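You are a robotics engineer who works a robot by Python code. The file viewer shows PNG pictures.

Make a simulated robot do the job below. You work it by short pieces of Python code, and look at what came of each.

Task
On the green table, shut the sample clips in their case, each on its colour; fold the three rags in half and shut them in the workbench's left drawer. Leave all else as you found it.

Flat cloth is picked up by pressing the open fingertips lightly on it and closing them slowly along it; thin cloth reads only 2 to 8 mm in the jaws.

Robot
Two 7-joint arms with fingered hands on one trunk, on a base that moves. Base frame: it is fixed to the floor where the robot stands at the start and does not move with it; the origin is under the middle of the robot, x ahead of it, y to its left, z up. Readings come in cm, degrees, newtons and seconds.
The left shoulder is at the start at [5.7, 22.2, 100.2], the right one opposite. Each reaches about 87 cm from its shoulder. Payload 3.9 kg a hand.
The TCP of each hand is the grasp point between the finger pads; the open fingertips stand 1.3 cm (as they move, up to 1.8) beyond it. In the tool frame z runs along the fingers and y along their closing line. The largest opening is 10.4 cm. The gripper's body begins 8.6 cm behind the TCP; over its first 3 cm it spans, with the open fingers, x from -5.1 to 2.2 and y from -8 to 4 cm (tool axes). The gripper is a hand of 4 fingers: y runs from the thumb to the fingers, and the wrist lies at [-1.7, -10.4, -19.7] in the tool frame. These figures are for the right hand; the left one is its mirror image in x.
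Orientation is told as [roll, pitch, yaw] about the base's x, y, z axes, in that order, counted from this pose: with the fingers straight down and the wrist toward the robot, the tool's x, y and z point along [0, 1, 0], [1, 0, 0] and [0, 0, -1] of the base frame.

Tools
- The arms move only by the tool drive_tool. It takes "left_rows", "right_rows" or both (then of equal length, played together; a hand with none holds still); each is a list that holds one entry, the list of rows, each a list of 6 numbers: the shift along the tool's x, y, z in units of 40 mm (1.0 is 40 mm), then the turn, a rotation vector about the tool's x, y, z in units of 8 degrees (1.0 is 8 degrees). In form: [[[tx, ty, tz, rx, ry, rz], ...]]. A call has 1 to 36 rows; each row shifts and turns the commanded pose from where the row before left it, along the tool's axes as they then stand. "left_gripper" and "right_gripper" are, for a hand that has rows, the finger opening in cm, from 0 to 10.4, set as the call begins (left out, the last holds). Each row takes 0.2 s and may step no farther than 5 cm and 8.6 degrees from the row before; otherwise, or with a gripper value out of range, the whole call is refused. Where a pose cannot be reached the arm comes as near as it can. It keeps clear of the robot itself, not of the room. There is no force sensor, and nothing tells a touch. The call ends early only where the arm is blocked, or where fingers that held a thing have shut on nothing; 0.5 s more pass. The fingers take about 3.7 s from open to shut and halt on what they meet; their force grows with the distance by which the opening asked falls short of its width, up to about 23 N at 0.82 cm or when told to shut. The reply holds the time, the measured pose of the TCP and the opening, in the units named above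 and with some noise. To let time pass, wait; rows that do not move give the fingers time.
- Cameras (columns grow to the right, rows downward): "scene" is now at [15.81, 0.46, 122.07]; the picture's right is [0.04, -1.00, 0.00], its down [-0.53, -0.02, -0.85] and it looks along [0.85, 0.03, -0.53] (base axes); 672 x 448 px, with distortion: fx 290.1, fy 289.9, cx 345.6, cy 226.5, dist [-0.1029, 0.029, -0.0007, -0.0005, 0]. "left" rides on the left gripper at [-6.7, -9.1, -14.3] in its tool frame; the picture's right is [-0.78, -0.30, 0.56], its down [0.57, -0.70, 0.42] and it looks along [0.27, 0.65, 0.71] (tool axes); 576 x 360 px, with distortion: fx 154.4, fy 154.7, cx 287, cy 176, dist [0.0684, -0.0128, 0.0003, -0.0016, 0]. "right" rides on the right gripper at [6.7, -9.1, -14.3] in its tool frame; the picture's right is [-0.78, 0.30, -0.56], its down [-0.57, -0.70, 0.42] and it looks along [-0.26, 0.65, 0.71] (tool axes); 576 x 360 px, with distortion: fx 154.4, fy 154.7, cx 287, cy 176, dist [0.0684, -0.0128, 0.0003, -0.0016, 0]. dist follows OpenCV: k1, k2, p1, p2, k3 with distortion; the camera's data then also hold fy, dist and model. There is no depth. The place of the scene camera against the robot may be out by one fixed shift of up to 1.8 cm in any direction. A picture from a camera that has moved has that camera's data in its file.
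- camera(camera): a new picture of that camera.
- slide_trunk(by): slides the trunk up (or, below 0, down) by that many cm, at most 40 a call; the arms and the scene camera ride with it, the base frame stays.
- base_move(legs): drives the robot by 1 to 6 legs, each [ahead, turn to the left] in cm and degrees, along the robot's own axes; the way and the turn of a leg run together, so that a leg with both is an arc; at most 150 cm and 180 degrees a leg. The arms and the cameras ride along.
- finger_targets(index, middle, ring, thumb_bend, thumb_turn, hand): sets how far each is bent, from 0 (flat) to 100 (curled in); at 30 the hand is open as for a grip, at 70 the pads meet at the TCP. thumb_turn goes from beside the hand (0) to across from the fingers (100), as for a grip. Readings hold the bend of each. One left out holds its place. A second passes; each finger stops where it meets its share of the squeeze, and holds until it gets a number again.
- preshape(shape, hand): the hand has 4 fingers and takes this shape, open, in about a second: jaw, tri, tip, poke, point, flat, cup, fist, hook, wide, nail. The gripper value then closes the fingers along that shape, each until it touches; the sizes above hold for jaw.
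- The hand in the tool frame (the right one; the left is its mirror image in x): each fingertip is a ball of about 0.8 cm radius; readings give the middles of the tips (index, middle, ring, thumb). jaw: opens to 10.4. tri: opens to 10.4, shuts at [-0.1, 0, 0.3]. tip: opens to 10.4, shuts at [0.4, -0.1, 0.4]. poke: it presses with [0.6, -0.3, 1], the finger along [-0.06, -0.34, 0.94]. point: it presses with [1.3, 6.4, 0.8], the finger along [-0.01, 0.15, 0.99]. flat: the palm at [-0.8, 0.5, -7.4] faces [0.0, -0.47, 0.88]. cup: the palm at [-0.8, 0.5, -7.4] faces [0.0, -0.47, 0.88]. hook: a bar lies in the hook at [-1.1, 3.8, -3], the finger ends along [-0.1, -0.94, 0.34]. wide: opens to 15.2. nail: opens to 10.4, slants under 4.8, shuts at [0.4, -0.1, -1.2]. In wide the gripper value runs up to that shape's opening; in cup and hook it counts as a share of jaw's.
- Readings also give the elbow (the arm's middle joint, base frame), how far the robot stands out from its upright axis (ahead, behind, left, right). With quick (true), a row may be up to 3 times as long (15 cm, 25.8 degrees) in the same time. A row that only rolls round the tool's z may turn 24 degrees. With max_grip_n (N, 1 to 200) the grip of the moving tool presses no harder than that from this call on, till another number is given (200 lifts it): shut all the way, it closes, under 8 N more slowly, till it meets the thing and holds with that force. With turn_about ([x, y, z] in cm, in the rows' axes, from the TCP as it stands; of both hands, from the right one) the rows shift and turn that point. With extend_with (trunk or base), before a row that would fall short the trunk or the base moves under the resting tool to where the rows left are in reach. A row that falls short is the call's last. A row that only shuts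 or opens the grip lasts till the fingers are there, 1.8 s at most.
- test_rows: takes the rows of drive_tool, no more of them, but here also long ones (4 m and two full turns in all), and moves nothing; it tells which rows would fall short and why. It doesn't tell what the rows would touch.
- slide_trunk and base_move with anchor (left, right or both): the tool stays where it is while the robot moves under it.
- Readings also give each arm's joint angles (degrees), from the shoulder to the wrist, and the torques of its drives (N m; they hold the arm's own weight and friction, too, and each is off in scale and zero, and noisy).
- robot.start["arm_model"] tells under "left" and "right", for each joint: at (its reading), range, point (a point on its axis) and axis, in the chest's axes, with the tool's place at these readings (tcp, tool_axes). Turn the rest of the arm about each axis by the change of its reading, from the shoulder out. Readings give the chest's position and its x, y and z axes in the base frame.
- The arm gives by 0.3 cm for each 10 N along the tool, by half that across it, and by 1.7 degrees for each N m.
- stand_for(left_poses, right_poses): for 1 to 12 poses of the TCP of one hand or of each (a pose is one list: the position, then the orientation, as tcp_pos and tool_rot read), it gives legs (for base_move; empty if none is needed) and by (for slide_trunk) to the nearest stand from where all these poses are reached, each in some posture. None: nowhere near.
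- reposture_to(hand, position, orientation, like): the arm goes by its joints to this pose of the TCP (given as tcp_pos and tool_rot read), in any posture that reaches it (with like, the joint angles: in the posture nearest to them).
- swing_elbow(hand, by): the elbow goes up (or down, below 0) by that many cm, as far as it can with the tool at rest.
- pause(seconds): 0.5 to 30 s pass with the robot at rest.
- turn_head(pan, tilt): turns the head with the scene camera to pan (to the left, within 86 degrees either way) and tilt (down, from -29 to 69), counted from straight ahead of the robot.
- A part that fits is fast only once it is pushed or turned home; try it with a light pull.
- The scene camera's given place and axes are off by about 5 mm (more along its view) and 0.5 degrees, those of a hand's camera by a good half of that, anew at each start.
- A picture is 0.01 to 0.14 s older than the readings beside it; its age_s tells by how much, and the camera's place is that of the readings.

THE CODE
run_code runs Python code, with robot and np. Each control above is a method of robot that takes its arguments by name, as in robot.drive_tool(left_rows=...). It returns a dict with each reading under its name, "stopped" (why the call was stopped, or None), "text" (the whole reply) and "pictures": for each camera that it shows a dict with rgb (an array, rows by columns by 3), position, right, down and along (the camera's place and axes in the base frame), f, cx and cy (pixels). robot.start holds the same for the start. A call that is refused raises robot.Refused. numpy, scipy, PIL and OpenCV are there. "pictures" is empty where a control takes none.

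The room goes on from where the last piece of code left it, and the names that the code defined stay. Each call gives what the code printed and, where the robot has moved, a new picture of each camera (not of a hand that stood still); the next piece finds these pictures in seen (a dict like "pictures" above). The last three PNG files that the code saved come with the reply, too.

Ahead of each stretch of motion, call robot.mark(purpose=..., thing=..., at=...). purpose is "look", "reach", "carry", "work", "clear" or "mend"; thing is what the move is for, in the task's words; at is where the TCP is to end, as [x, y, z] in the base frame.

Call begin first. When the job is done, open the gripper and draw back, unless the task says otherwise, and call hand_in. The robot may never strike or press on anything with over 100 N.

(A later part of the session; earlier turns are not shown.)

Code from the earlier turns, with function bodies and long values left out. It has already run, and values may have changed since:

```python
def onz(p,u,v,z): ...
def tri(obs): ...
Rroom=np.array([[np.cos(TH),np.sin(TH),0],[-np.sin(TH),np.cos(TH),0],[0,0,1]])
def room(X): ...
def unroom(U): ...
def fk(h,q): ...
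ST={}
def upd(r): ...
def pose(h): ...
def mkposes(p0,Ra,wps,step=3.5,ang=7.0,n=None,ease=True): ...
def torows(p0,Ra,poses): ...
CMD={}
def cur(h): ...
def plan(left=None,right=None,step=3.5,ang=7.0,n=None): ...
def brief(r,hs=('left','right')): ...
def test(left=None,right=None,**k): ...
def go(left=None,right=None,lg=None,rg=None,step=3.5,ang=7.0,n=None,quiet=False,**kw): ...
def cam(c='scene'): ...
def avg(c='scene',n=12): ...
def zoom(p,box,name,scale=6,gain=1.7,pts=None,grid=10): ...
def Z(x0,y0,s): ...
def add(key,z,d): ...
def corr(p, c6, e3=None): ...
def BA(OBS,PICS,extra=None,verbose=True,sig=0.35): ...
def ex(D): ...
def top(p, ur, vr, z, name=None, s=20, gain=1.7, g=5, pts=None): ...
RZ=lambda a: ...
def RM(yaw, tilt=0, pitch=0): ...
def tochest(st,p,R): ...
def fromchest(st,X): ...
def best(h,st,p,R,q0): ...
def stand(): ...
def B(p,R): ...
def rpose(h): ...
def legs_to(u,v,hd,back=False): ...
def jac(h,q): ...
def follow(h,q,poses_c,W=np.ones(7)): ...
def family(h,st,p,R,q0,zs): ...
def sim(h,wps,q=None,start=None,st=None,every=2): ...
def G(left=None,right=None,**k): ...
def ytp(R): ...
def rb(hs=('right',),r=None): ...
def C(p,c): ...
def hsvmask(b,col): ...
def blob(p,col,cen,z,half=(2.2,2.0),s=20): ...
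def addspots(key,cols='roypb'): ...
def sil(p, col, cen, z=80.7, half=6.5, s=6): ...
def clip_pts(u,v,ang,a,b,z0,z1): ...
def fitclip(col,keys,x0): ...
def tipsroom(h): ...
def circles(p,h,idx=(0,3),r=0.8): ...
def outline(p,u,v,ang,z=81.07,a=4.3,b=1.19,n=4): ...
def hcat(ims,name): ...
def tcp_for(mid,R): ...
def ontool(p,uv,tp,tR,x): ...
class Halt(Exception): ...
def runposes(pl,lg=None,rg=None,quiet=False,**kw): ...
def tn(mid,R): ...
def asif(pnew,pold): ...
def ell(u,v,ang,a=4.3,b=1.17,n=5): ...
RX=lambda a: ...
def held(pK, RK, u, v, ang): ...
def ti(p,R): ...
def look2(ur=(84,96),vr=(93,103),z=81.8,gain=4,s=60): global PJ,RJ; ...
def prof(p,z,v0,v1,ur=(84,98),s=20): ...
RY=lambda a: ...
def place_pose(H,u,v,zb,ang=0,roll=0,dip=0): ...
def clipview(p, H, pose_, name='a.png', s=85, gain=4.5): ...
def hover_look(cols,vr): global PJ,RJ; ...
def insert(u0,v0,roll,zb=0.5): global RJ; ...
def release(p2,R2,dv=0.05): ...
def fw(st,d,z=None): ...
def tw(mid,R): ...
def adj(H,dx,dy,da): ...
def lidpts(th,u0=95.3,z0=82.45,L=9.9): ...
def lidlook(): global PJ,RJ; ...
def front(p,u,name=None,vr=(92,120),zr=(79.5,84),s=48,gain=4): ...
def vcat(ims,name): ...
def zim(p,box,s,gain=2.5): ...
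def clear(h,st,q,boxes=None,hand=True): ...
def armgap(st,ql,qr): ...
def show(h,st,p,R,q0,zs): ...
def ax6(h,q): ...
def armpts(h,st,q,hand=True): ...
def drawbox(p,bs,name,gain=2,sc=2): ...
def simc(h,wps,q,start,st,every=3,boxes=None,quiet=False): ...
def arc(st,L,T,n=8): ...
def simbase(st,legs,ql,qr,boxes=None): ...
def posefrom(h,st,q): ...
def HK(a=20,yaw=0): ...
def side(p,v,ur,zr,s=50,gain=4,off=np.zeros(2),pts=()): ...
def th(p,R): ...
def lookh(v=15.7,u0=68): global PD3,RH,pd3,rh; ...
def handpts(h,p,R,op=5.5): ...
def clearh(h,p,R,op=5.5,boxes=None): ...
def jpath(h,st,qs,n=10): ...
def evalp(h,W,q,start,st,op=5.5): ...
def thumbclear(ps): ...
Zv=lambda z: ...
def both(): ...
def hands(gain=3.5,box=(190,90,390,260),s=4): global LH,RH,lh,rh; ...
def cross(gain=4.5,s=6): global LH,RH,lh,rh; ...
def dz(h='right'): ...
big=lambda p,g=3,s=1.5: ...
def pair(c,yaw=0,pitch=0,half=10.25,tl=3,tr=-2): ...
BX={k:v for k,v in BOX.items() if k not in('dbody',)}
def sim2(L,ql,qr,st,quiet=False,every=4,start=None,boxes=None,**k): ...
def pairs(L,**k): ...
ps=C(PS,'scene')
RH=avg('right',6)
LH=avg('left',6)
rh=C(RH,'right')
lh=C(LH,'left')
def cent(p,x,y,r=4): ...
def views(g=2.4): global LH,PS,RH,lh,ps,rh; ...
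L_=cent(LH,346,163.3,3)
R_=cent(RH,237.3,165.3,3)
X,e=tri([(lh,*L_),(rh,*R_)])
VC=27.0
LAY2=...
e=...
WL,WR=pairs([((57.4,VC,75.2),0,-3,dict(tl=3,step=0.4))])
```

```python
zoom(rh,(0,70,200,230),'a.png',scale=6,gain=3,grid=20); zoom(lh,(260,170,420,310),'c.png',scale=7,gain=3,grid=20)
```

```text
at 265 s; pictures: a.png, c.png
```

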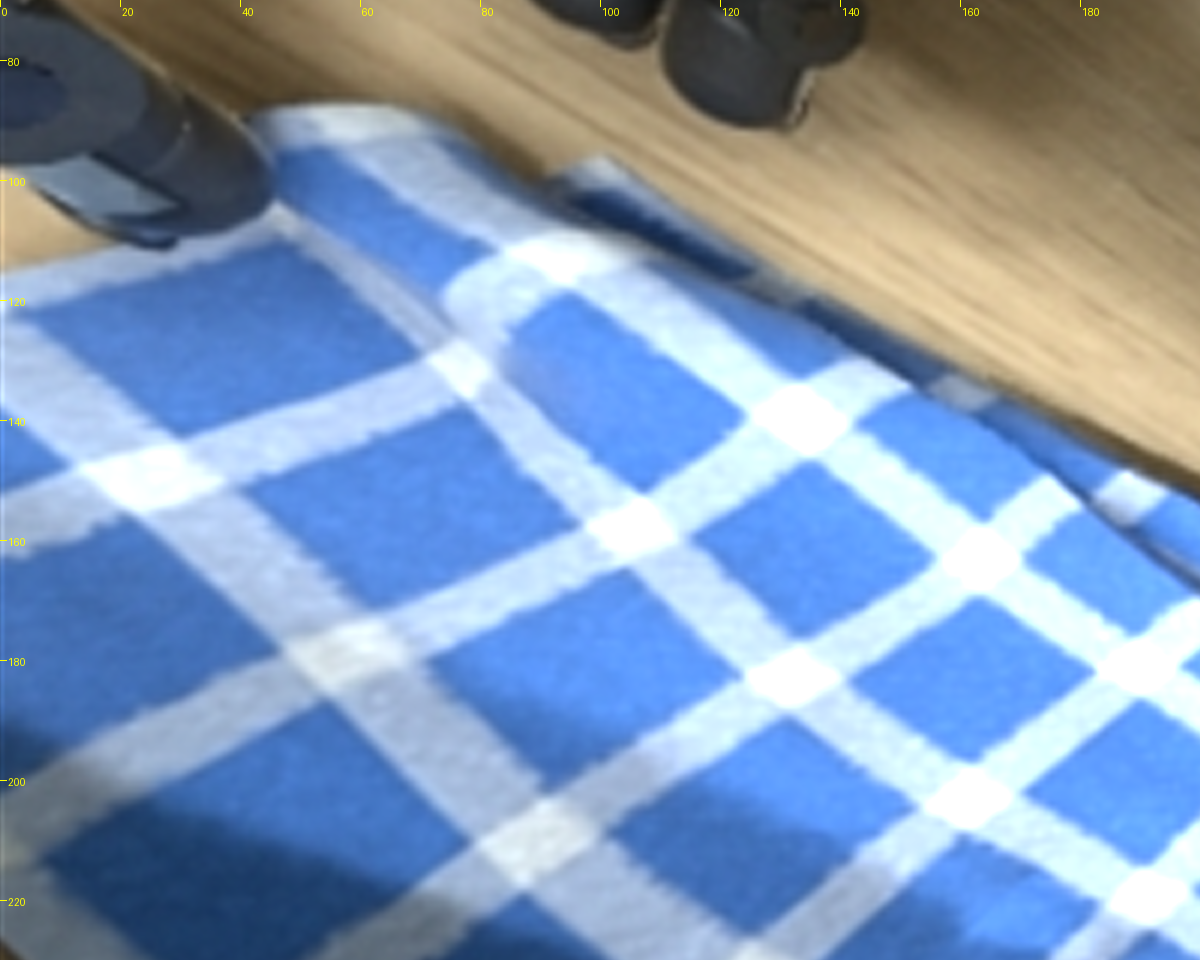

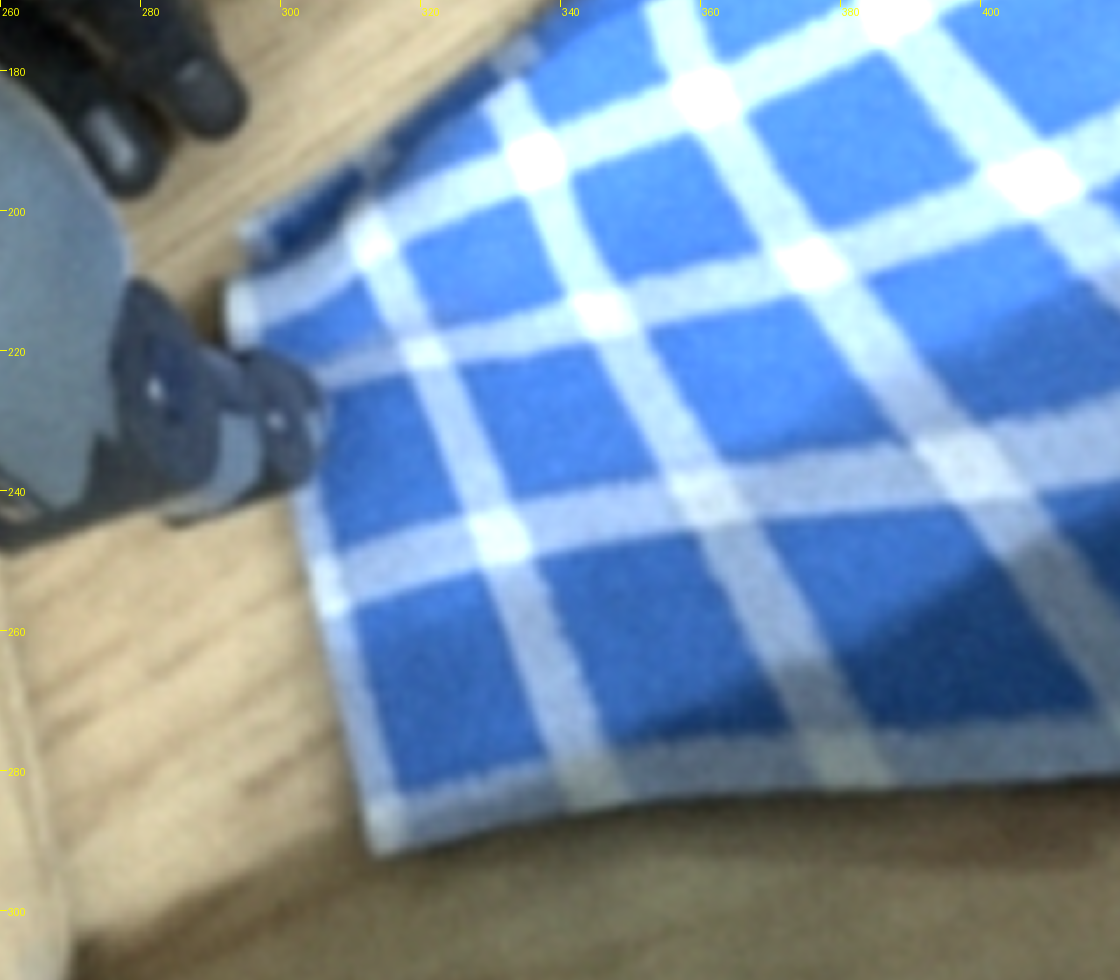

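```python
st=stand(); ql=np.array(ST['left_joint angles']); qr=np.array(ST['right_joint angles'])
def chestc(st,x,z,y=0): return tuple(fromchest(st,np.array([x,y,z-st[3]])))
UP=[((56.5,VC,84),0,0,dict(tl=5,step=2.5)),((54,30,97),-15,10,dict(tl=10)),(chestc(st,54,106,-3),st[2],22,dict(tl=6,half=10.8))]
print(UP[-1])
ql1,qr1=sim2(UP,ql,qr,st,every=3)
# the controller keeps j2 near 14: use the carry posture seen before
qlc=best('left',st,*pairs(UP)[0][-1][:2],[25,18,-30,129,-12,-87,44])[0]; qrc=best('right',st,*pairs(UP)[1][-1][:2],[22,17,-26,131,-11,-86,37])[0]
print(qlc.round(0),qrc.round(0))
for legs in ([[-13,0],[0,44],[35,-3]],[[-15,18],[8,30],[31,-8]]):
    s3=simbase(st,legs,ql1,qr1,BX); print()
for s3 in [(47,87.5,-1,124.6),(47,87.5,-4,124.6)]:
    show('left',s3,(114.5,85.6,81.6),RM(0,5),[30,15,-30,70,0,-60,40],[104,107,110])
    show('right',s3,(114.5,65.4,81.6),RM(0,-2),[30,15,-30,70,0,-60,40],[102,104,107])
```

```text
((np.float64(59.99794840329785), np.float64(39.101776278273206), np.float64(106.0)), np.float64(-42.237491833296716), 22, {'tl': 6, 'half': 10.8})
[57. 37. 82.] [ 46.   8. -76.  79.  13. -98. 123.] e0.0 m17 elb [ 58.  73. 105.] wr [ 47.  40. 101.] (0.4, 'vbar', 14)
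[57. 39. 90.] [  48.   16.  -74.   98.    9. -106.  118.] e0.0 m9 elb [ 61.  75. 106.] wr [ 45.  44. 109.] (1.9, 'vbar', 14)
[59. 41. 99.] [  50.   30.  -73.  117.    6. -105.  109.] e0.0 m10 elb [ 66.  79. 109.] wr [ 47.  51. 115.] (6.0, 'vise', 14)
[ 65.  46. 104.] [ 49.  53. -68. 132.   6. -87.  96.] e0.0 m12 elb [ 70.  89. 115.] wr [ 54.  58. 119.] (7.4, 'vise', 14)
[ 67.  47. 106.] [ 47.  62. -65. 136.   8. -79.  92.] e0.0 m8 elb [ 71.  93. 117.] wr [ 57.  61. 120.] (9.0, 'vise', 14)
rows 13 worst (0.1, 'vbar', 14, 1) margin 6
[57. 17. 82.] [ 31.  24. -16.  69.  51. -63. -32.] e0.0 m47 elb [ 20.  37. 104.] wr [ 47.  14. 102.] (9.1, 'bench', 14)
[54. 18. 89.] [ 22.  27. -11.  91.  46. -69. -19.] e0.0 m46 elb [ 15.  38. 102.] wr [ 42.  17. 108.] (14.3, 'dfront', 14)
[51. 20. 97.] [ 14.  28.  -5. 112.  40. -73.  -5.] e0.0 m32 elb [ 11.  40. 100.] wr [ 38.  21. 114.] (19.2, 'vbar', 14)
[ 52.  27. 102.] [  8.  20. -15. 128.  10. -76.  18.] e0.0 m16 elb [12. 45. 98.] wr [ 38.  33. 118.] (17.1, 'vbar', 14)
[ 53.  31. 106.] [  8.  14. -25. 133. -12. -82.  32.] e0.0 m11 elb [14. 47. 97.] wr [ 39.  41. 120.] (17.4, 'vise', 14)
rows 14 worst (8.2, 'bench', 14, 0) margin 11
gap 3.9 L (0.1, 'vbar', 14, 1) 6 0.0 (-0.7, 'vbar', 7) R (8.2, 'bench', 14, 0) 11 0.0 (7.1, 'bench', 7)
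[ 13.  13. -33. 129. -16. -83.  42.] [  9.  14. -25. 133. -12. -82.  32.]
[12.4, 86.4, -42.2, 124.6] L (9.0, 'vise', 14) R (18.1, 'vise', 14)
[12.4, 86.4, 1.8, 124.6] L (4.7, 'sh2', 1) R (12.8, 'vise', 14)
[47.4, 86.5, -1.2, 124.6] L (-2.1, 'post', 4) R (-1.9, 'vbar', 4)

[9.5, 85.8, -24.2, 124.6] L (9.1, 'vise', 14) R (16.4, 'vise', 14)
[17.3, 84.5, 5.8, 124.6] L (4.9, 'sh2', 2) R (12.3, 'vise', 14)
[48.3, 85.5, -2.2, 124.6] L (-4.2, 'post', 4) R (-3.1, 'vbar', 4)

   left [ 41.   9. -48.  62.   8. -57.  58.] e0.0 m32 [ 76. 109. 104.] (6.0, 'table', 14)
   left [ 48.  17. -63.  65.  19. -55.  70.] e0.0 m40 [ 78. 112. 107.] (4.1, 'post', 4)
   left [ 55.  22. -76.  67.  26. -52.  79.] e0.0 m45 [ 80. 113. 110.] (2.9, 'post', 4)
   right [ 27.  24. -27.  76.  17. -56.  30.] e0.0 m47 [ 70.  56. 102.] (-2.7, 'vise', 4)
   right [ 30.  31. -37.  77.  23. -53.  38.] e0.0 m54 [ 71.  53. 104.] (-2.8, 'vise', 4)
   right [ 35.  39. -49.  78.  28. -49.  48.] e0.0 m62 [ 72.  50. 107.] (-1.4, 'vise', 5)
   left [ 40.  15. -50.  67.  10. -59.  62.] e0.0 m38 [ 77. 111. 104.] (5.6, 'post', 4)
   left [ 46.  22. -63.  70.  19. -56.  72.] e0.0 m45 [ 79. 113. 107.] (3.1, 'post', 4)
   left [ 53.  27. -75.  71.  25. -53.  81.] e0.0 m50 [ 81. 114. 110.] (2.0, 'post', 4)
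   right [ 30.  19. -27.  72.  16. -56.  27.] e0.0 m42 [ 70.  57. 102.] (-1.4, 'vise', 4)
   right [ 33.  27. -38.  73.  22. -53.  36.] e0.0 m50 [ 70.  54. 104.] (-2.6, 'vise', 4)
   right [ 38.  35. -51.  75.  28. -49.  46.] e0.0 m58 [ 72.  51. 107.] (-1.1, 'vise', 5)
at 265 s; pictures: none, as the robot has not moved
```

```python
UP=[((54,VC-0.5,81.5),0,0,dict(tl=4,step=2.5)),((50,28,96),-10,8,dict(tl=10)),((56,33,105),-28,18,dict(tl=10,half=10.6)),(chestc(st,61,107,-1),st[2],22,dict(tl=5,half=10.8))]
ql1,qr1=sim2(UP,ql,qr,st,every=3)
WL,WR=pairs(UP); print(min(clearh('left',*x,op=4,boxes=BX) for x in mkposes(*rpose('left'),WL)))
qr2=family('right',st,*WR[-1][:2],qr1,[104,110,116,122,125])[-1][0]; ql2=family('left',st,*WL[-1][:2],ql1,[110,105,101])[-1][0]; print(ql2.round(0),qr2.round(0))
s3=simbase(st,[[0,49],[24.5,-3]],ql2,qr2,BX)
print(posefrom('left',s3,ql2)[0],posefrom('right',s3,qr2)[0])
a,b=sim2([((114.5,75.5,88),0,0,dict(tl=5)),((114.5,75.5,81.6),0,0,dict(tl=5))],ql2,qr2,s3,every=3,boxes={k:v for k,v in BX.items() if k!='table'})
s3w=(s3[0]+1,s3[1]+1,14,s3[3])
a,b=sim2([((115.3,105.3,88),0,0,dict(tl=5)),((115.3,105.3,81.6),0,0,dict(tl=5))],ql2,qr2,s3w,every=3,boxes={k:v for k,v in BX.items() if k!='table'})
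```

```text
[54. 37. 82.] [ 46.   4. -77.  77.  13. -99. 124.] e0.0 m16 elb [ 56.  72. 105.] wr [ 44.  40. 101.] (3.2, 'vbar', 14)
[53. 38. 90.] [  48.   10.  -76.   94.    9. -109.  122.] e0.0 m6 elb [ 59.  73. 106.] wr [ 41.  43. 109.] (5.4, 'vbar', 14)
[54. 39. 98.] [  77.   26.  -91.  115.   33. -105.  138.] e0.0 m10 elb [ 67.  71. 120.] wr [ 42.  47. 115.] (9.1, 'vbar', 14)
[ 61.  42. 105.] [ 81.  48. -92. 130.  25. -94. 126.] e0.0 m14 elb [ 71.  80. 126.] wr [ 49.  54. 120.] (9.5, 'vise', 14)
[ 71.  43. 106.] [ 81.  65. -94. 128.  19. -70. 111.] e0.0 m16 elb [ 72.  88. 129.] wr [ 60.  57. 121.] (9.5, 'vise', 14)
[ 74.  44. 107.] [ 81.  70. -94. 126.  18. -62. 107.] e0.0 m18 elb [ 72.  90. 129.] wr [ 63.  57. 121.] (10.0, 'vise', 14)
rows 16 worst (1.4, 'vbar', 14, 0) margin 3
[54. 16. 82.] [ 27.  26. -14.  73.  52. -64. -33.] e0.0 m49 elb [ 17.  37. 103.] wr [ 44.  14. 101.] (9.0, 'dfront', 13)
[51. 17. 90.] [ 17.  30.  -7.  97.  50. -70. -20.] e0.0 m45 elb [ 12.  38. 102.] wr [ 38.  16. 109.] (13.3, 'dfront', 14)
[49. 19. 98.] [ 12.  31.  -2. 115.  44. -74.  -6.] e0.0 m29 elb [  9.  40. 101.] wr [ 35.  21. 116.] (20.2, 'dfront', 14)
[ 51.  24. 105.] [ 11.  25.  -8. 128.  22. -76.  14.] e0.0 m16 elb [11. 42. 99.] wr [ 36.  29. 120.] (21.2, 'vbar', 14)
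[ 59.  28. 107.] [ 21.  15. -24. 119.  -8. -80.  35.] e0.0 m25 elb [19. 43. 99.] wr [ 45.  38. 121.] (14.7, 'vise', 14)
rows 15 worst (8.1, 'dfront', 12, 0) margin 16
gap 2.0 L (1.4, 'vbar', 14, 0) 3 0.0 (1.1, 'vbar', 7) R (8.1, 'dfront', 12, 0) 16 0.0 (6.4, 'dfront', 6)
(1.1, 'vbar', 7)
[ 24.  22. -30. 119.  -3. -79.  46.] [ 66.  70. -79. 126.  17. -65.  95.]
[22.0, 77.6, 6.8, 124.6] L (6.9, 'sh1', 4) R (10.1, 'vise', 14)
[46.4, 79.9, 3.8, 124.6] L (5.8, 'sh1', 4) R (6.3, 'lamp', 7)
[106.65  93.65 107.  ] [108.07  72.1  107.  ]
[110.  90.  99.] [ 29.  18. -33. 103.   1. -75.  46.] e0.0 m40 elb [ 69. 110. 101.] wr [ 95.  93. 116.] (8.1, 'sh1', 4)
[113.  87.  91.] [ 36.  12. -36.  82.   8. -68.  45.] e0.0 m35 elb [ 72. 106. 103.] wr [102.  90. 110.] (11.0, 'post', 4)
[114.  86.  82.] [ 38.   8. -40.  62.   9. -55.  46.] e0.0 m31 elb [ 72. 104. 103.] wr [104.  89. 101.] (12.6, 'case', 7)
rows 9 worst (6.5, 'sh1', 4, 0) margin 30
[111.  69.  99.] [ 64.  66. -82. 114.  23. -57.  91.] e0.0 m30 elb [ 77.  38. 123.] wr [ 96.  66. 116.] (4.3, 'lamp', 7)
[114.  66.  91.] [ 63.  60. -85.  99.  33. -49.  84.] e0.0 m45 elb [ 79.  40. 121.] wr [102.  64. 110.] (4.4, 'lamp', 6)
[114.  65.  82.] [ 58.  51. -88.  83.  32. -41.  83.] e0.0 m59 elb [ 79.  43. 116.] wr [104.  63. 101.] (1.8, 'bench', 14)
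rows 9 worst (1.8, 'bench', 14, 8) margin 22
gap 4.3 L (6.5, 'sh1', 4, 0) 30 0.0 (13.1, 'wall', 7) R (1.8, 'bench', 14, 8) 22 0.0 (1.9, 'bench', 7)
[109. 110.  99.] [ 28.  25. -26. 102.  13. -69.  36.] e0.0 m42 elb [ 63. 118. 103.] wr [ 94. 111. 116.] (2.9, 'sh1', 4)
[114. 114.  91.] [ 38.  25. -28.  75.  31. -59.  20.] e0.0 m48 elb [ 67. 118. 106.] wr [102. 117. 110.] (1.1, 'post', 5)
[115. 116.  82.] [ 45.  20. -31.  50.  39. -46.   8.] e0.0 m43 elb [ 71. 115. 107.] wr [105. 119. 101.] (2.3, 'post', 5)
rows 9 worst (1.0, 'post', 5, 6) margin 30
[112.  89.  99.] [ 67.  53. -82. 108.  24. -68.  96.] e0.0 m36 elb [ 88.  51. 121.] wr [ 98.  84. 116.] (0.6, 'lamp', 4)
[114.  93.  91.] [ 68.  35. -84.  84.  33. -65.  94.] e0.0 m50 elb [ 89.  59. 118.] wr [103.  91. 110.] (3.1, 'lamp', 4)
[115.  95.  82.] [ 64.  22. -88.  63.  34. -56.  94.] e0.0 m45 elb [ 87.  65. 113.] wr [105.  93. 101.] (9.4, 'lamp', 4)
rows 9 worst (0.2, 'lamp', 4, 3) margin 23
gap 4.3 L (1.0, 'post', 5, 6) 30 0.0 (12.3, 'wall', 7) R (0.2, 'lamp', 4, 3) 23 0.0 (12.3, 'wall', 7)
at 265 s; pictures: none, as the robot has not moved
```

```python
WL,WR=pairs(UP); endL=WL[-1]
for WLx in ([((53.5,37,81.5),RM(-8,6,5),2.5),((50,41,91),RM(-32,10,18)),((55,45,101),RM(-42,8,25)),((63,46,106),RM(-42,6,24)),endL],
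            [((53.5,37,81.5),RM(-10,6,8),2.5),((51,44,90),RM(-40,6,25)),((55,48,101),RM(-48,3,30)),((63,47,106),RM(-45,3,26)),endL]):
    o=simc('left',WLx,ql,rpose('left'),st,3,BX); print(min(clearh('left',*x,op=4,boxes=BX) for x in mkposes(*rpose('left'),WLx)[1:]))
WLx=[((53.5,37,81.5),RM(-8,6,5),2.5),((50,41,91),RM(-32,10,18)),((55,45,101),RM(-42,8,25)),((63,46,106),RM(-42,6,24)),endL]
WRx=[((54,15.5,81.5),RM(-3,-2,0),2.5),((50,17,93),RM(-15,-2,8)),((53,22,103),RM(-32,-2,18)),WR[-1]]
pl_=plan([B(w[0],w[1])+tuple(w[2:]) for w in WLx],[B(w[0],w[1])+tuple(w[2:]) for w in WRx])
def plangap(pl_,ql,qr,st):
    Q={}
    for h,q_ in (('left',ql),('right',qr)): Q[h]=[x[0] for x in follow(h,q_,[tochest(st,room(p_),Rroom@R_) for p_,R_ in pl_[h]])]
    return [armgap(st,a,b) for a,b in zip(Q['left'],Q['right'])]
print(np.allclose(room(unroom([1,2,3])),[1,2,3]), Rroom@unroom([1,0,0]))
print(plangap(pl_,ql,qr,st))
```

```text
[54. 37. 82.] [ 46.   8. -82.  81.   7. -97. 123.] e0.0 m18 elb [ 57.  73. 105.] wr [ 42.  42. 100.] (4.2, 'vbar', 14)
[51. 40. 89.] [ 48.  20. -88. 105.  -4. -99. 119.] e0.0 m16 elb [ 62.  77. 106.] wr [ 39.  51. 105.] (7.1, 'vbar', 14)
[52. 43. 96.] [ 52.  32. -89. 123.  -8. -98. 112.] e0.0 m17 elb [ 66.  80. 110.] wr [ 41.  56. 110.] (8.2, 'vbar', 14)
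[ 58.  45. 103.] [ 55.  48. -83. 135.  -4. -93. 105.] e0.0 m9 elb [ 70.  85. 115.] wr [ 47.  60. 116.] (9.1, 'vise', 14)
[ 66.  45. 106.] [ 57.  60. -74. 135.   7. -81.  99.] e0.0 m9 elb [ 72.  90. 119.] wr [ 55.  59. 120.] (9.2, 'vise', 14)
[ 74.  44. 107.] [ 59.  65. -70. 125.  16. -68.  92.] e0.0 m19 elb [ 72.  91. 121.] wr [ 63.  57. 121.] (10.0, 'vise', 14)
rows 18 worst (1.7, 'vbar', 14, 0) margin 7
(1.5, 'vbar', 7)
[54. 37. 82.] [ 46.   8. -84.  81.   5. -97. 124.] e0.0 m18 elb [ 57.  73. 105.] wr [41. 43. 99.] (4.5, 'vbar', 14)
[52. 41. 87.] [ 48.  21. -93. 104.  -7. -98. 119.] e0.0 m17 elb [ 62.  78. 106.] wr [ 39.  52. 102.] (6.4, 'vbar', 14)
[52. 45. 93.] [ 52.  34. -98. 122. -16. -96. 114.] e0.0 m19 elb [ 67.  81. 110.] wr [ 41.  59. 106.] (7.3, 'vbar', 14)
[ 55.  48. 101.] [ 57.  49. -96. 138. -16. -94. 107.] e0.0 m6 elb [ 71.  86. 116.] wr [ 44.  64. 113.] (10.2, 'vbar', 14)
[ 63.  47. 106.] [ 62.  62. -83. 140.   3. -83. 102.] e0.0 m4 elb [ 72.  90. 121.] wr [ 52.  61. 119.] (9.4, 'vise', 14)
[ 71.  45. 107.] [ 64.  67. -78. 129.  13. -70.  99.] e0.0 m15 elb [ 72.  91. 123.] wr [ 60.  58. 121.] (9.7, 'vise', 14)
[ 74.  44. 107.] [ 65.  67. -77. 125.  17. -66.  97.] e0.0 m19 elb [ 72.  91. 124.] wr [ 63.  57. 121.] (10.0, 'vise', 14)
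rows 19 worst (1.8, 'vbar', 14, 0) margin 4
(1.7, 'vbar', 7)
True [1. 0. 0.]
[4.7, 5.1, 5.0, 6.1, 7.3, 8.9, 10.6, 12.3, 14.2, 14.5, 14.8, 14.1, 13.2, 12.3, 10.4, 8.4, 6.4, 4.8]
at 265 s; pictures: none, as the robot has not moved
```

```python
robot.mark(purpose='clear',thing='folded blue rag',at=unroom(WRx[-1][0]).tolist())
r=G(left=WLx,right=WRx)
views(); hcat([top(x,(40,72),(5,48),73.5,'a.png',s=20,gain=3) for x in (ps,rh)],'a.png')
```

```text
left t 268.8 stop None [ 73.74  43.92 107.05] [-42.2   5.3  22.2] grip 3.81 q [59.0, 65.0, -71.0, 125.0, 16.0, -68.0, 93.0] elb [ 72.  91. 122.] chest z 124.63
   tips [[-0.87, 2.76, 0.34], [1.14, 2.79, 0.36], [3.21, 2.78, -0.01], [-0.05, -2.95, 0.32]] tq [13.08, 2.74, 8.51, 3.07, -1.55, -0.01, 0.22]
right t 268.8 stop None [ 59.13  27.98 107.03] [-42.1  -1.9  22. ] grip 4.02 q [21.0, 13.0, -24.0, 119.0, -9.0, -80.0, 34.0] elb [19. 44. 99.] chest z 124.63
   tips [[0.91, 2.8, 0.46], [-1.1, 2.75, 0.37], [-3.18, 2.81, -0.04], [0.0, -2.85, 0.36]] tq [9.54, 1.27, 3.93, 5.02, -1.2, 0.94, -0.17]
at 269 s; pictures: scene, right, left, b.png, a.png
```

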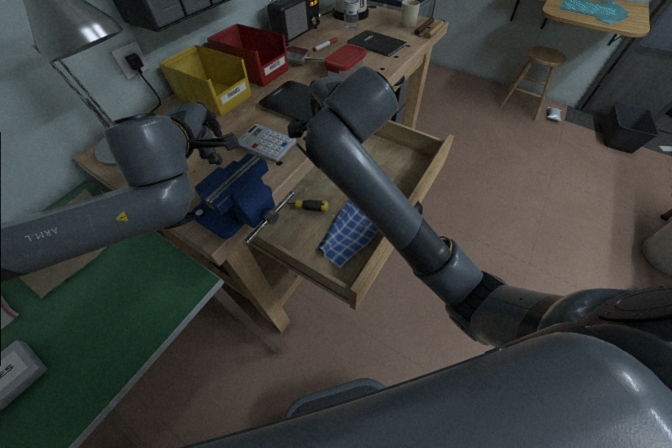

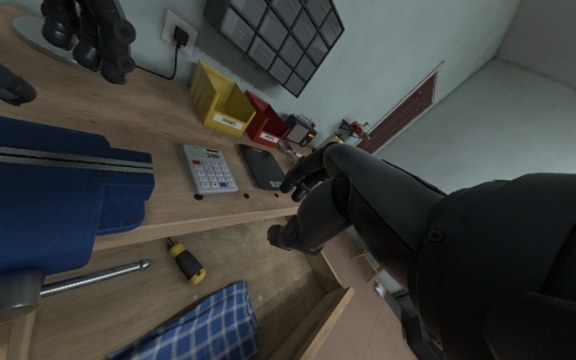

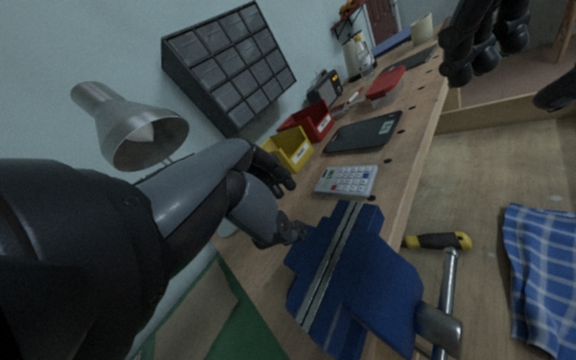

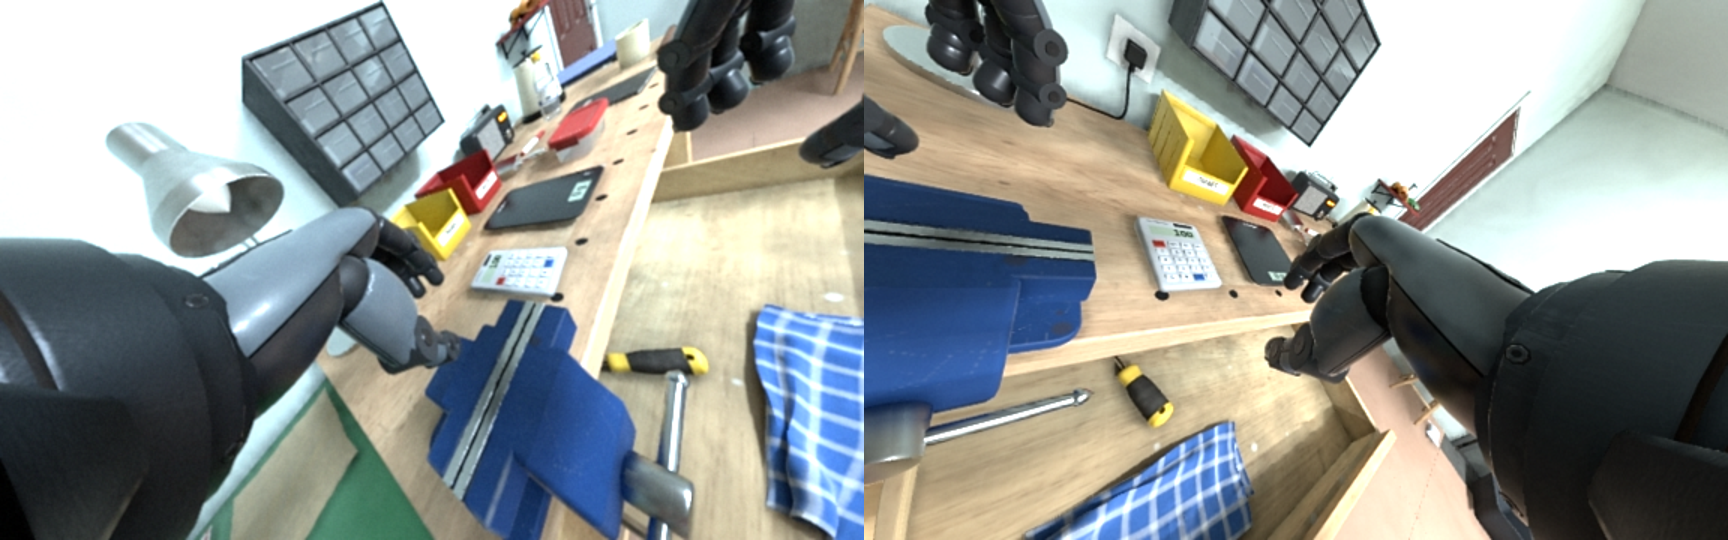

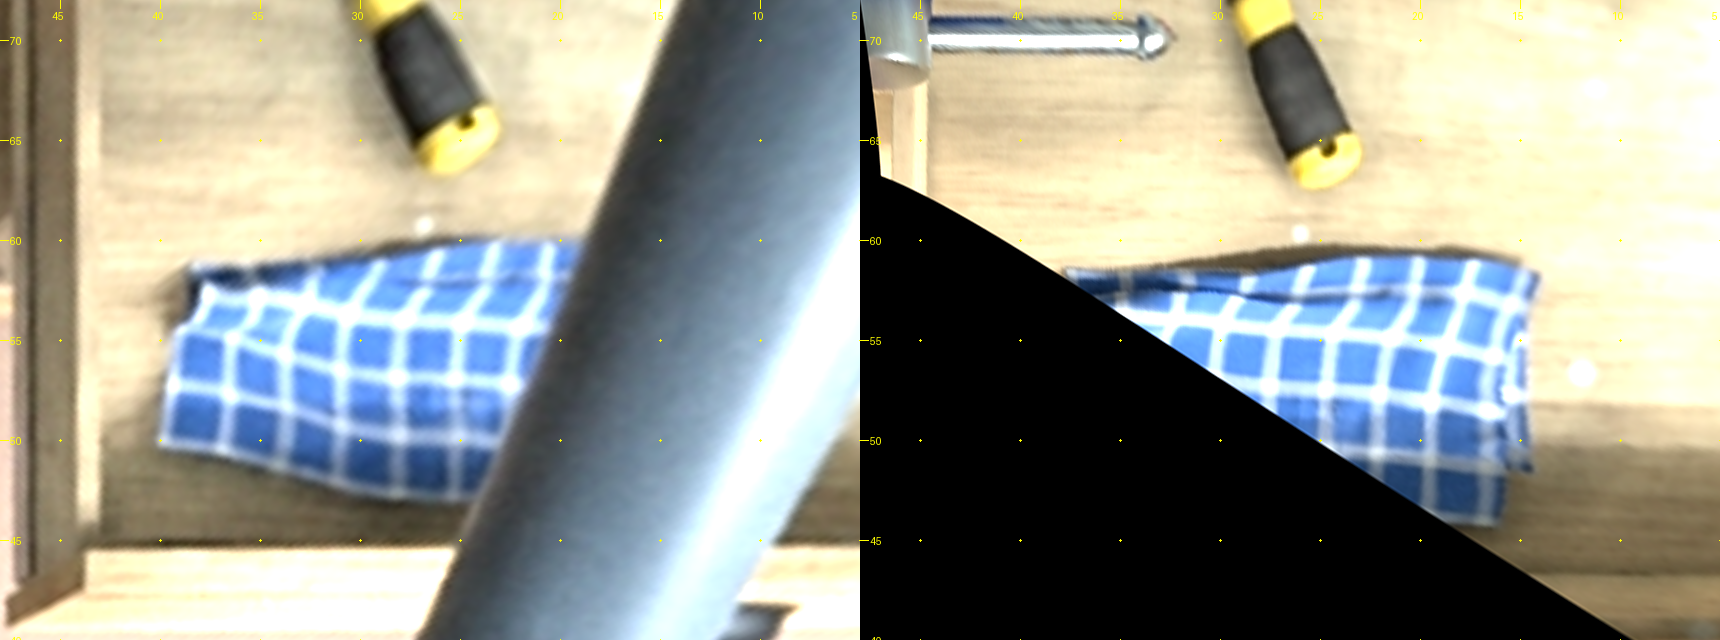

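```python
robot.mark(purpose='reach',thing='beige rag',at=unroom([108,70,107]).tolist())
r=upd(robot.swing_elbow(hand='left',by=-22)); r=upd(robot.swing_elbow(hand='right',by=19)); CMD.clear(); rb(('left','right'))
st=stand(); ql=np.array(ST['left_joint angles']); qr=np.array(ST['right_joint angles'])
def lampd(st,q):
    o=armpts('right',st,q); d=np.hypot(np.maximum(np.hypot(o[:,0]-102.5,o[:,1]-45)-7.7,0),np.maximum(119.5-o[:,2],0))-o[:,3]; return round(d.min(),1)
for legs in ([[0,47],[24,-1]],[[0,50],[24,-4]]):
    s3=simbase(st,legs,ql,qr,BX); print(lampd(s3,qr))
    a,b=sim2([((114.5,75.5,88),0,0,dict(tl=5)),((114.5,75.5,81.6),0,0,dict(tl=5))],ql,qr,s3,every=3,boxes={k:v for k,v in BX.items() if k!='table'})
```

```text
left t 272.5 stop None [ 73.79  43.88 106.97] [-42.2   5.2  21.9] grip 3.81 q [23.0, 16.0, -27.0, 118.0, -6.0, -80.0, 41.0] elb [ 57.  84. 100.] chest z 124.62
   tips [[-0.87, 2.76, 0.34], [1.14, 2.79, 0.36], [3.21, 2.78, -0.01], [-0.05, -2.95, 0.32]] tq [12.74, -1.43, 3.24, 8.11, -1.19, 0.78, 0.14]
right t 272.5 stop None [ 59.18  27.93 107.01] [-42.3  -1.8  22.2] grip 4.05 q [48.0, 62.0, -59.0, 125.0, 14.0, -71.0, 82.0] elb [ 12.  28. 118.] chest z 124.62
   tips [[0.91, 2.8, 0.46], [-1.1, 2.75, 0.37], [-3.18, 2.81, -0.04], [0.0, -2.85, 0.36]] tq [10.65, 7.17, 10.55, 1.04, -1.67, 0.1, -0.2]
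[22.0, 77.6, 4.8, 124.6] L (9.5, 'sh1', 4) R (10.1, 'vise', 14)
[46.0, 79.4, 3.8, 124.6] L (8.1, 'sh1', 4) R (7.9, 'lamp', 7)
9.5
[110.  90.  99.] [ 27.  13. -29. 102.  -2. -75.  41.] e0.0 m36 elb [ 67. 107. 100.] wr [ 95.  93. 116.] (10.2, 'sh1', 4)
[113.  87.  91.] [ 35.   8. -31.  80.   5. -68.  40.] e0.0 m31 elb [ 71. 104. 102.] wr [102.  90. 110.] (13.3, 'post', 4)
[114.  86.  82.] [ 37.   5. -34.  60.   6. -55.  41.] e0.0 m28 elb [ 72. 102. 103.] wr [104.  89. 101.] (12.6, 'case', 6)
rows 9 worst (8.7, 'sh1', 4, 0) margin 28
[111.  69.  99.] [ 47.  59. -62. 113.  21. -63.  78.] e0.0 m31 elb [ 75.  38. 116.] wr [ 96.  66. 116.] (6.9, 'lamp', 7)
[114.  66.  91.] [ 48.  54. -65.  97.  30. -56.  71.] e0.0 m47 elb [ 76.  40. 115.] wr [102.  64. 110.] (6.5, 'vise', 5)
[114.  65.  82.] [ 46.  45. -69.  81.  29. -47.  70.] e0.0 m63 elb [ 77.  43. 111.] wr [104.  63. 101.] (1.8, 'bench', 14)
rows 9 worst (1.8, 'bench', 14, 8) margin 23
gap 4.3 L (8.7, 'sh1', 4, 0) 28 0.0 (13.1, 'wall', 7) R (1.8, 'bench', 14, 8) 23 0.0 (1.9, 'bench', 7)
[22.0, 77.6, 7.8, 124.6] L (8.6, 'sh1', 4) R (10.1, 'vise', 14)
[45.9, 80.0, 3.8, 124.6] L (7.5, 'sh1', 4) R (8.2, 'lamp', 7)
9.7
[110.  90.  99.] [ 27.  13. -30. 102.  -2. -75.  42.] e0.0 m36 elb [ 67. 107. 100.] wr [ 95.  93. 116.] (9.7, 'sh1', 4)
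[113.  87.  91.] [ 35.   8. -32.  79.   5. -68.  41.] e0.0 m31 elb [ 71. 104. 102.] wr [102.  90. 110.] (13.0, 'post', 4)
[114.  86.  82.] [ 38.   4. -35.  60.   6. -55.  42.] e0.0 m27 elb [ 72. 102. 103.] wr [104.  89. 101.] (12.7, 'case', 6)
rows 9 worst (8.2, 'sh1', 4, 0) margin 27
[110.  69.  99.] [ 47.  60. -62. 113.  21. -63.  78.] e0.0 m31 elb [ 75.  39. 116.] wr [ 96.  66. 116.] (7.0, 'lamp', 7)
[113.  66.  91.] [ 48.  54. -65.  97.  30. -56.  71.] e0.0 m47 elb [ 76.  41. 115.] wr [102.  64. 110.] (6.5, 'vise', 6)
[114.  65.  82.] [ 46.  46. -69.  81.  29. -47.  69.] e0.0 m63 elb [ 77.  44. 111.] wr [104.  63. 101.] (1.8, 'bench', 14)
rows 9 worst (1.8, 'bench', 14, 8) margin 23
gap 4.3 L (8.2, 'sh1', 4, 0) 27 0.0 (13.1, 'wall', 7) R (1.8, 'bench', 14, 8) 23 0.0 (1.9, 'bench', 7)
at 272 s; pictures: scene
```

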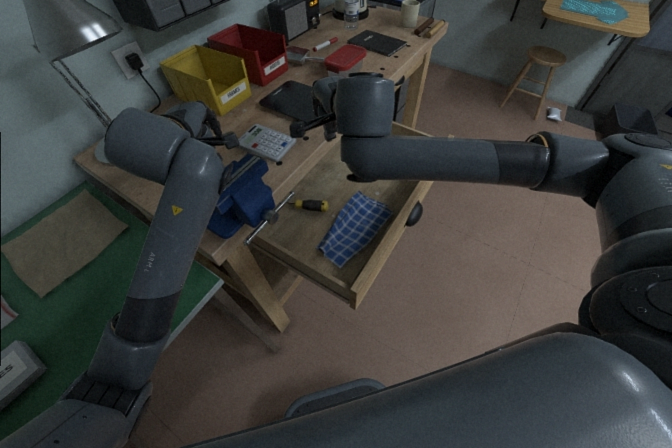

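```python
r=upd(robot.base_move(legs=[[0,52],[22.5,-6]])); CMD.clear(); print(r['stopped'],stand()); rb(('left','right'))
views(); hcat([top(x,(97,132),(58,93),80.7,'a.png',s=17,gain=2.6,g=2) for x in (lh,rh,ps)],'a.png')
```

```text
None (np.float64(44.58499744694304), np.float64(80.15893588774793), np.float64(3.311498878105747), np.float64(124.6))
left t 276.9 stop None [104.86  93.46 106.9 ] [ 3.4  5.2 21.8] grip 3.81 q [23.0, 16.0, -27.0, 118.0, -6.0, -80.0, 41.0] elb [ 64. 110. 100.] chest z 124.6
   tips [[-0.87, 2.76, 0.34], [1.14, 2.79, 0.36], [3.21, 2.78, -0.01], [-0.05, -2.95, 0.32]] tq [11.95, -1.17, 3.15, 7.57, -1.15, 0.78, 0.11]
right t 276.9 stop None [106.03  71.9  106.85] [ 3.3 -1.9 21.9] grip 4.02 q [48.0, 62.0, -59.0, 125.0, 14.0, -71.0, 82.0] elb [ 73.  38. 118.] chest z 124.6
   tips [[0.91, 2.8, 0.46], [-1.1, 2.75, 0.37], [-3.18, 2.81, -0.04], [0.0, -2.85, 0.36]] tq [11.23, 8.01, 10.39, 1.37, -1.66, 0.11, -0.16]
at 277 s; pictures: scene, right, left, b.png, a.png
```

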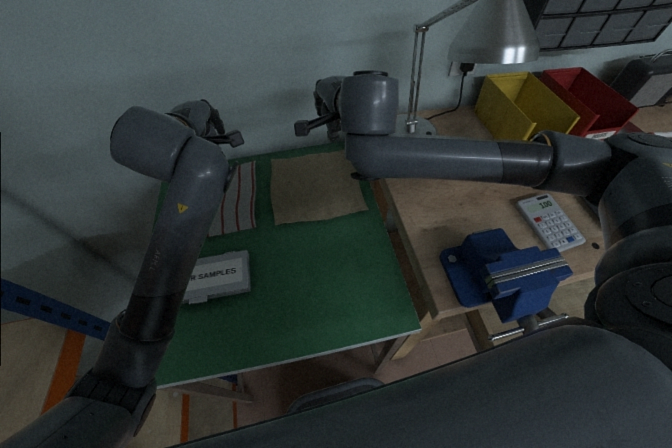

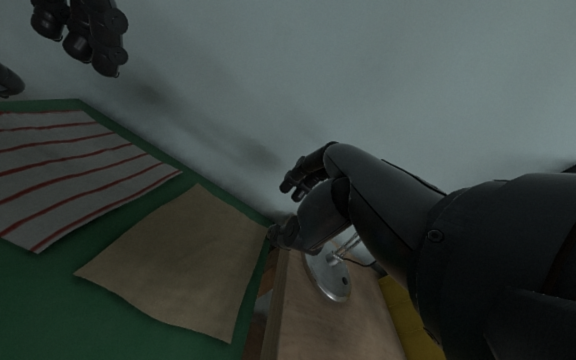

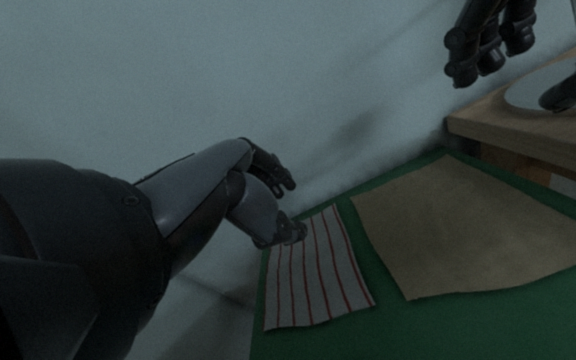

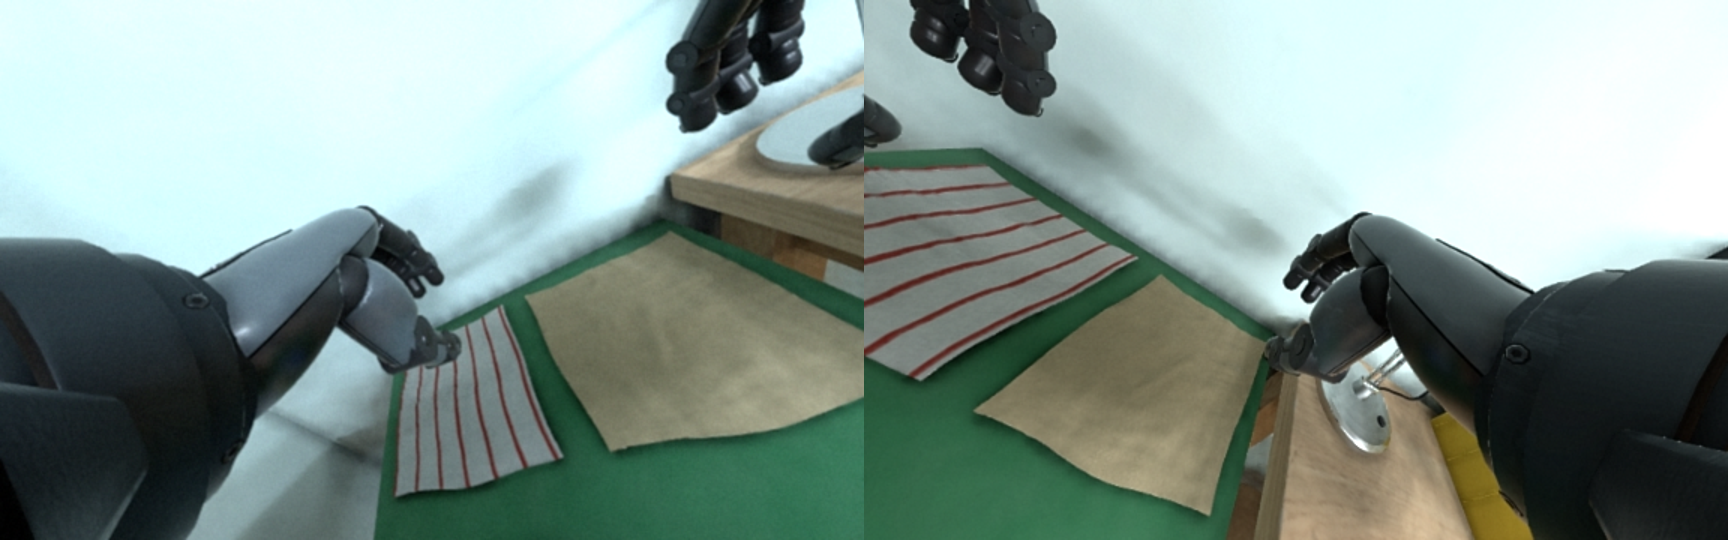

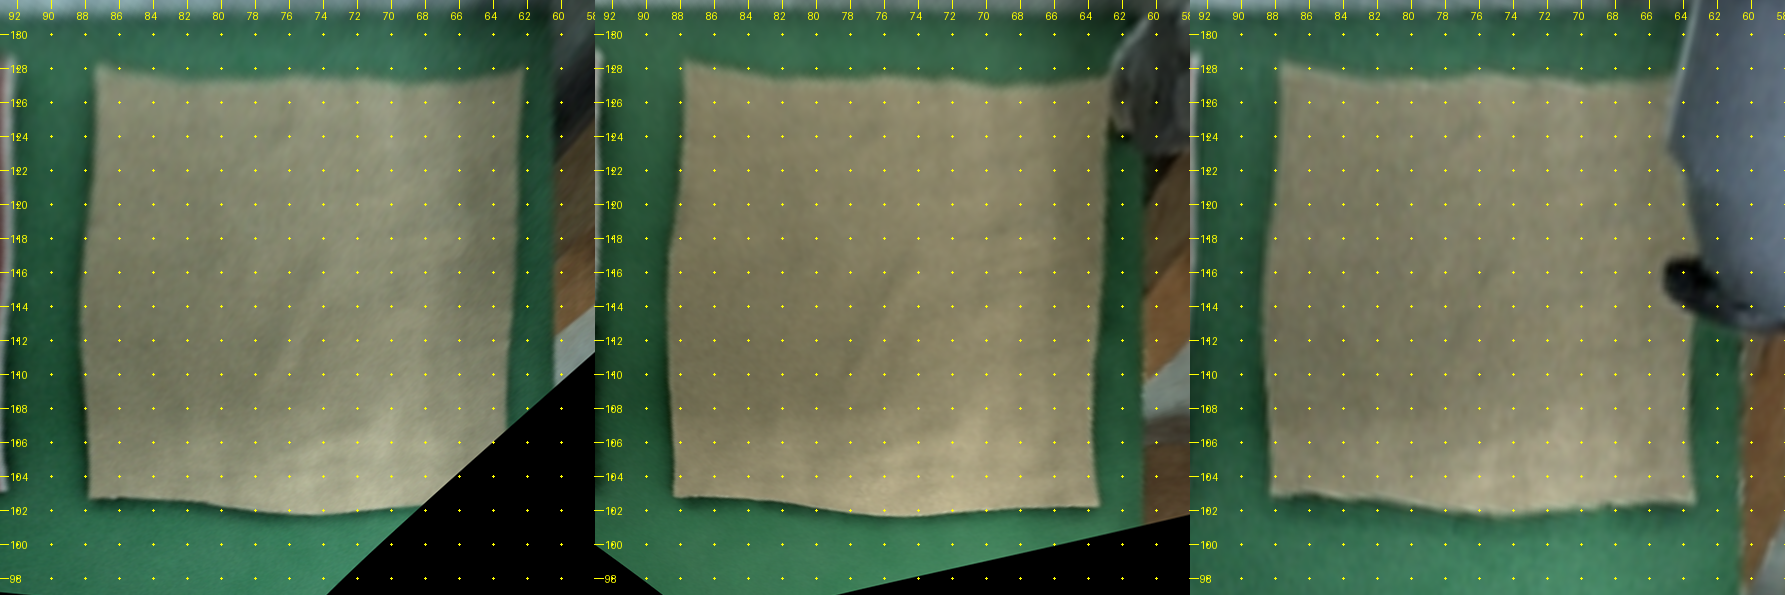

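```python
RLe=RM(0,4,0); RRe=RM(0,-2,0)
PLe=np.array([114.95,85.7,0]); PRe=np.array([114.55,65.6,0])
robot.mark(purpose='reach',thing='beige rag',at=unroom(PRe+Zv(81.7)).tolist())
WL=[(PLe+[-1.5,0.8,92],RM(0,5,5)),(PLe+Zv(84),RLe,2.7),(PLe+Zv(82.2),RLe,0.7)]; WR=[(PRe+[-1.5,0.6,92],RM(0,-2,5)),(PRe+Zv(84),RRe,2.7),(PRe+Zv(82.2),RRe,0.7)]
test(left=[B(w[0],w[1]) for w in WL],right=[B(w[0],w[1]) for w in WR])
r=G(left=WL,right=WR,lg=3.2,rg=3.2)
both(); st=stand(); print(clear('right',st,np.array(ST['right_joint angles']),BX),armgap(st,np.array(ST['left_joint angles']),np.array(ST['right_joint angles'])))
cross(s=4.5); hcat([top(x,(99,131),(59,92),80.7,'a.png',s=22,gain=2.8,g=2,pts=np.r_[tipsroom('left'),tipsroom('right')]) for x in (lh,rh)],'a.png')
```

```text
10 rows: every row is in reach
left fingertips at the last pose, as now bent (base frame): [[88.2, 115.0, 82.0], [87.7, 117.0, 81.9], [87.1, 119.0, 82.1], [82.6, 114.3, 82.0]]
right fingertips at the last pose, as now bent (base frame): [[93.2, 97.4, 82.0], [93.8, 95.5, 81.9], [94.4, 93.5, 82.2], [88.0, 94.9, 82.0]]
left t 280.0 stop None [114.81  85.78  82.34] [0.1 4.  0.3] grip 3.21 q [46.0, 11.0, -48.0, 57.0, 16.0, -53.0, 51.0] elb [ 73. 104. 106.] chest z 124.63
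   tips [[-0.87, 2.35, 0.33], [1.13, 2.47, 0.46], [3.21, 2.36, 0.04], [0.01, -2.37, 0.32]] tq [16.7, -0.59, 4.48, 7.95, -1.34, 0.55, 0.15]
right t 280.0 stop None [114.44  65.62  82.3 ] [ 0.1 -2.   0.2] grip 3.13 q [48.0, 44.0, -69.0, 77.0, 31.0, -47.0, 67.0] elb [ 76.  45. 112.] chest z 124.63
   tips [[0.85, 2.41, 0.34], [-1.11, 2.4, 0.38], [-3.22, 2.4, -0.05], [-0.03, -2.4, 0.31]] tq [13.79, 8.37, 9.25, 1.26, -1.46, 0.2, -0.13]
left [[117.16, 84.89, 82.08], [117.28, 86.88, 81.82], [117.17, 88.98, 82.09], [112.44, 85.76, 82.01]] [-0.14  0.08  0.14]
right [[116.85, 66.49, 82.0], [116.85, 64.53, 81.89], [116.85, 62.41, 82.25], [112.05, 65.6, 81.98]] [-0.11  0.02  0.1 ]
(2.2, 'vise', 5) 3.7
at 280 s; pictures: scene, right, left, b.png, a.png
```

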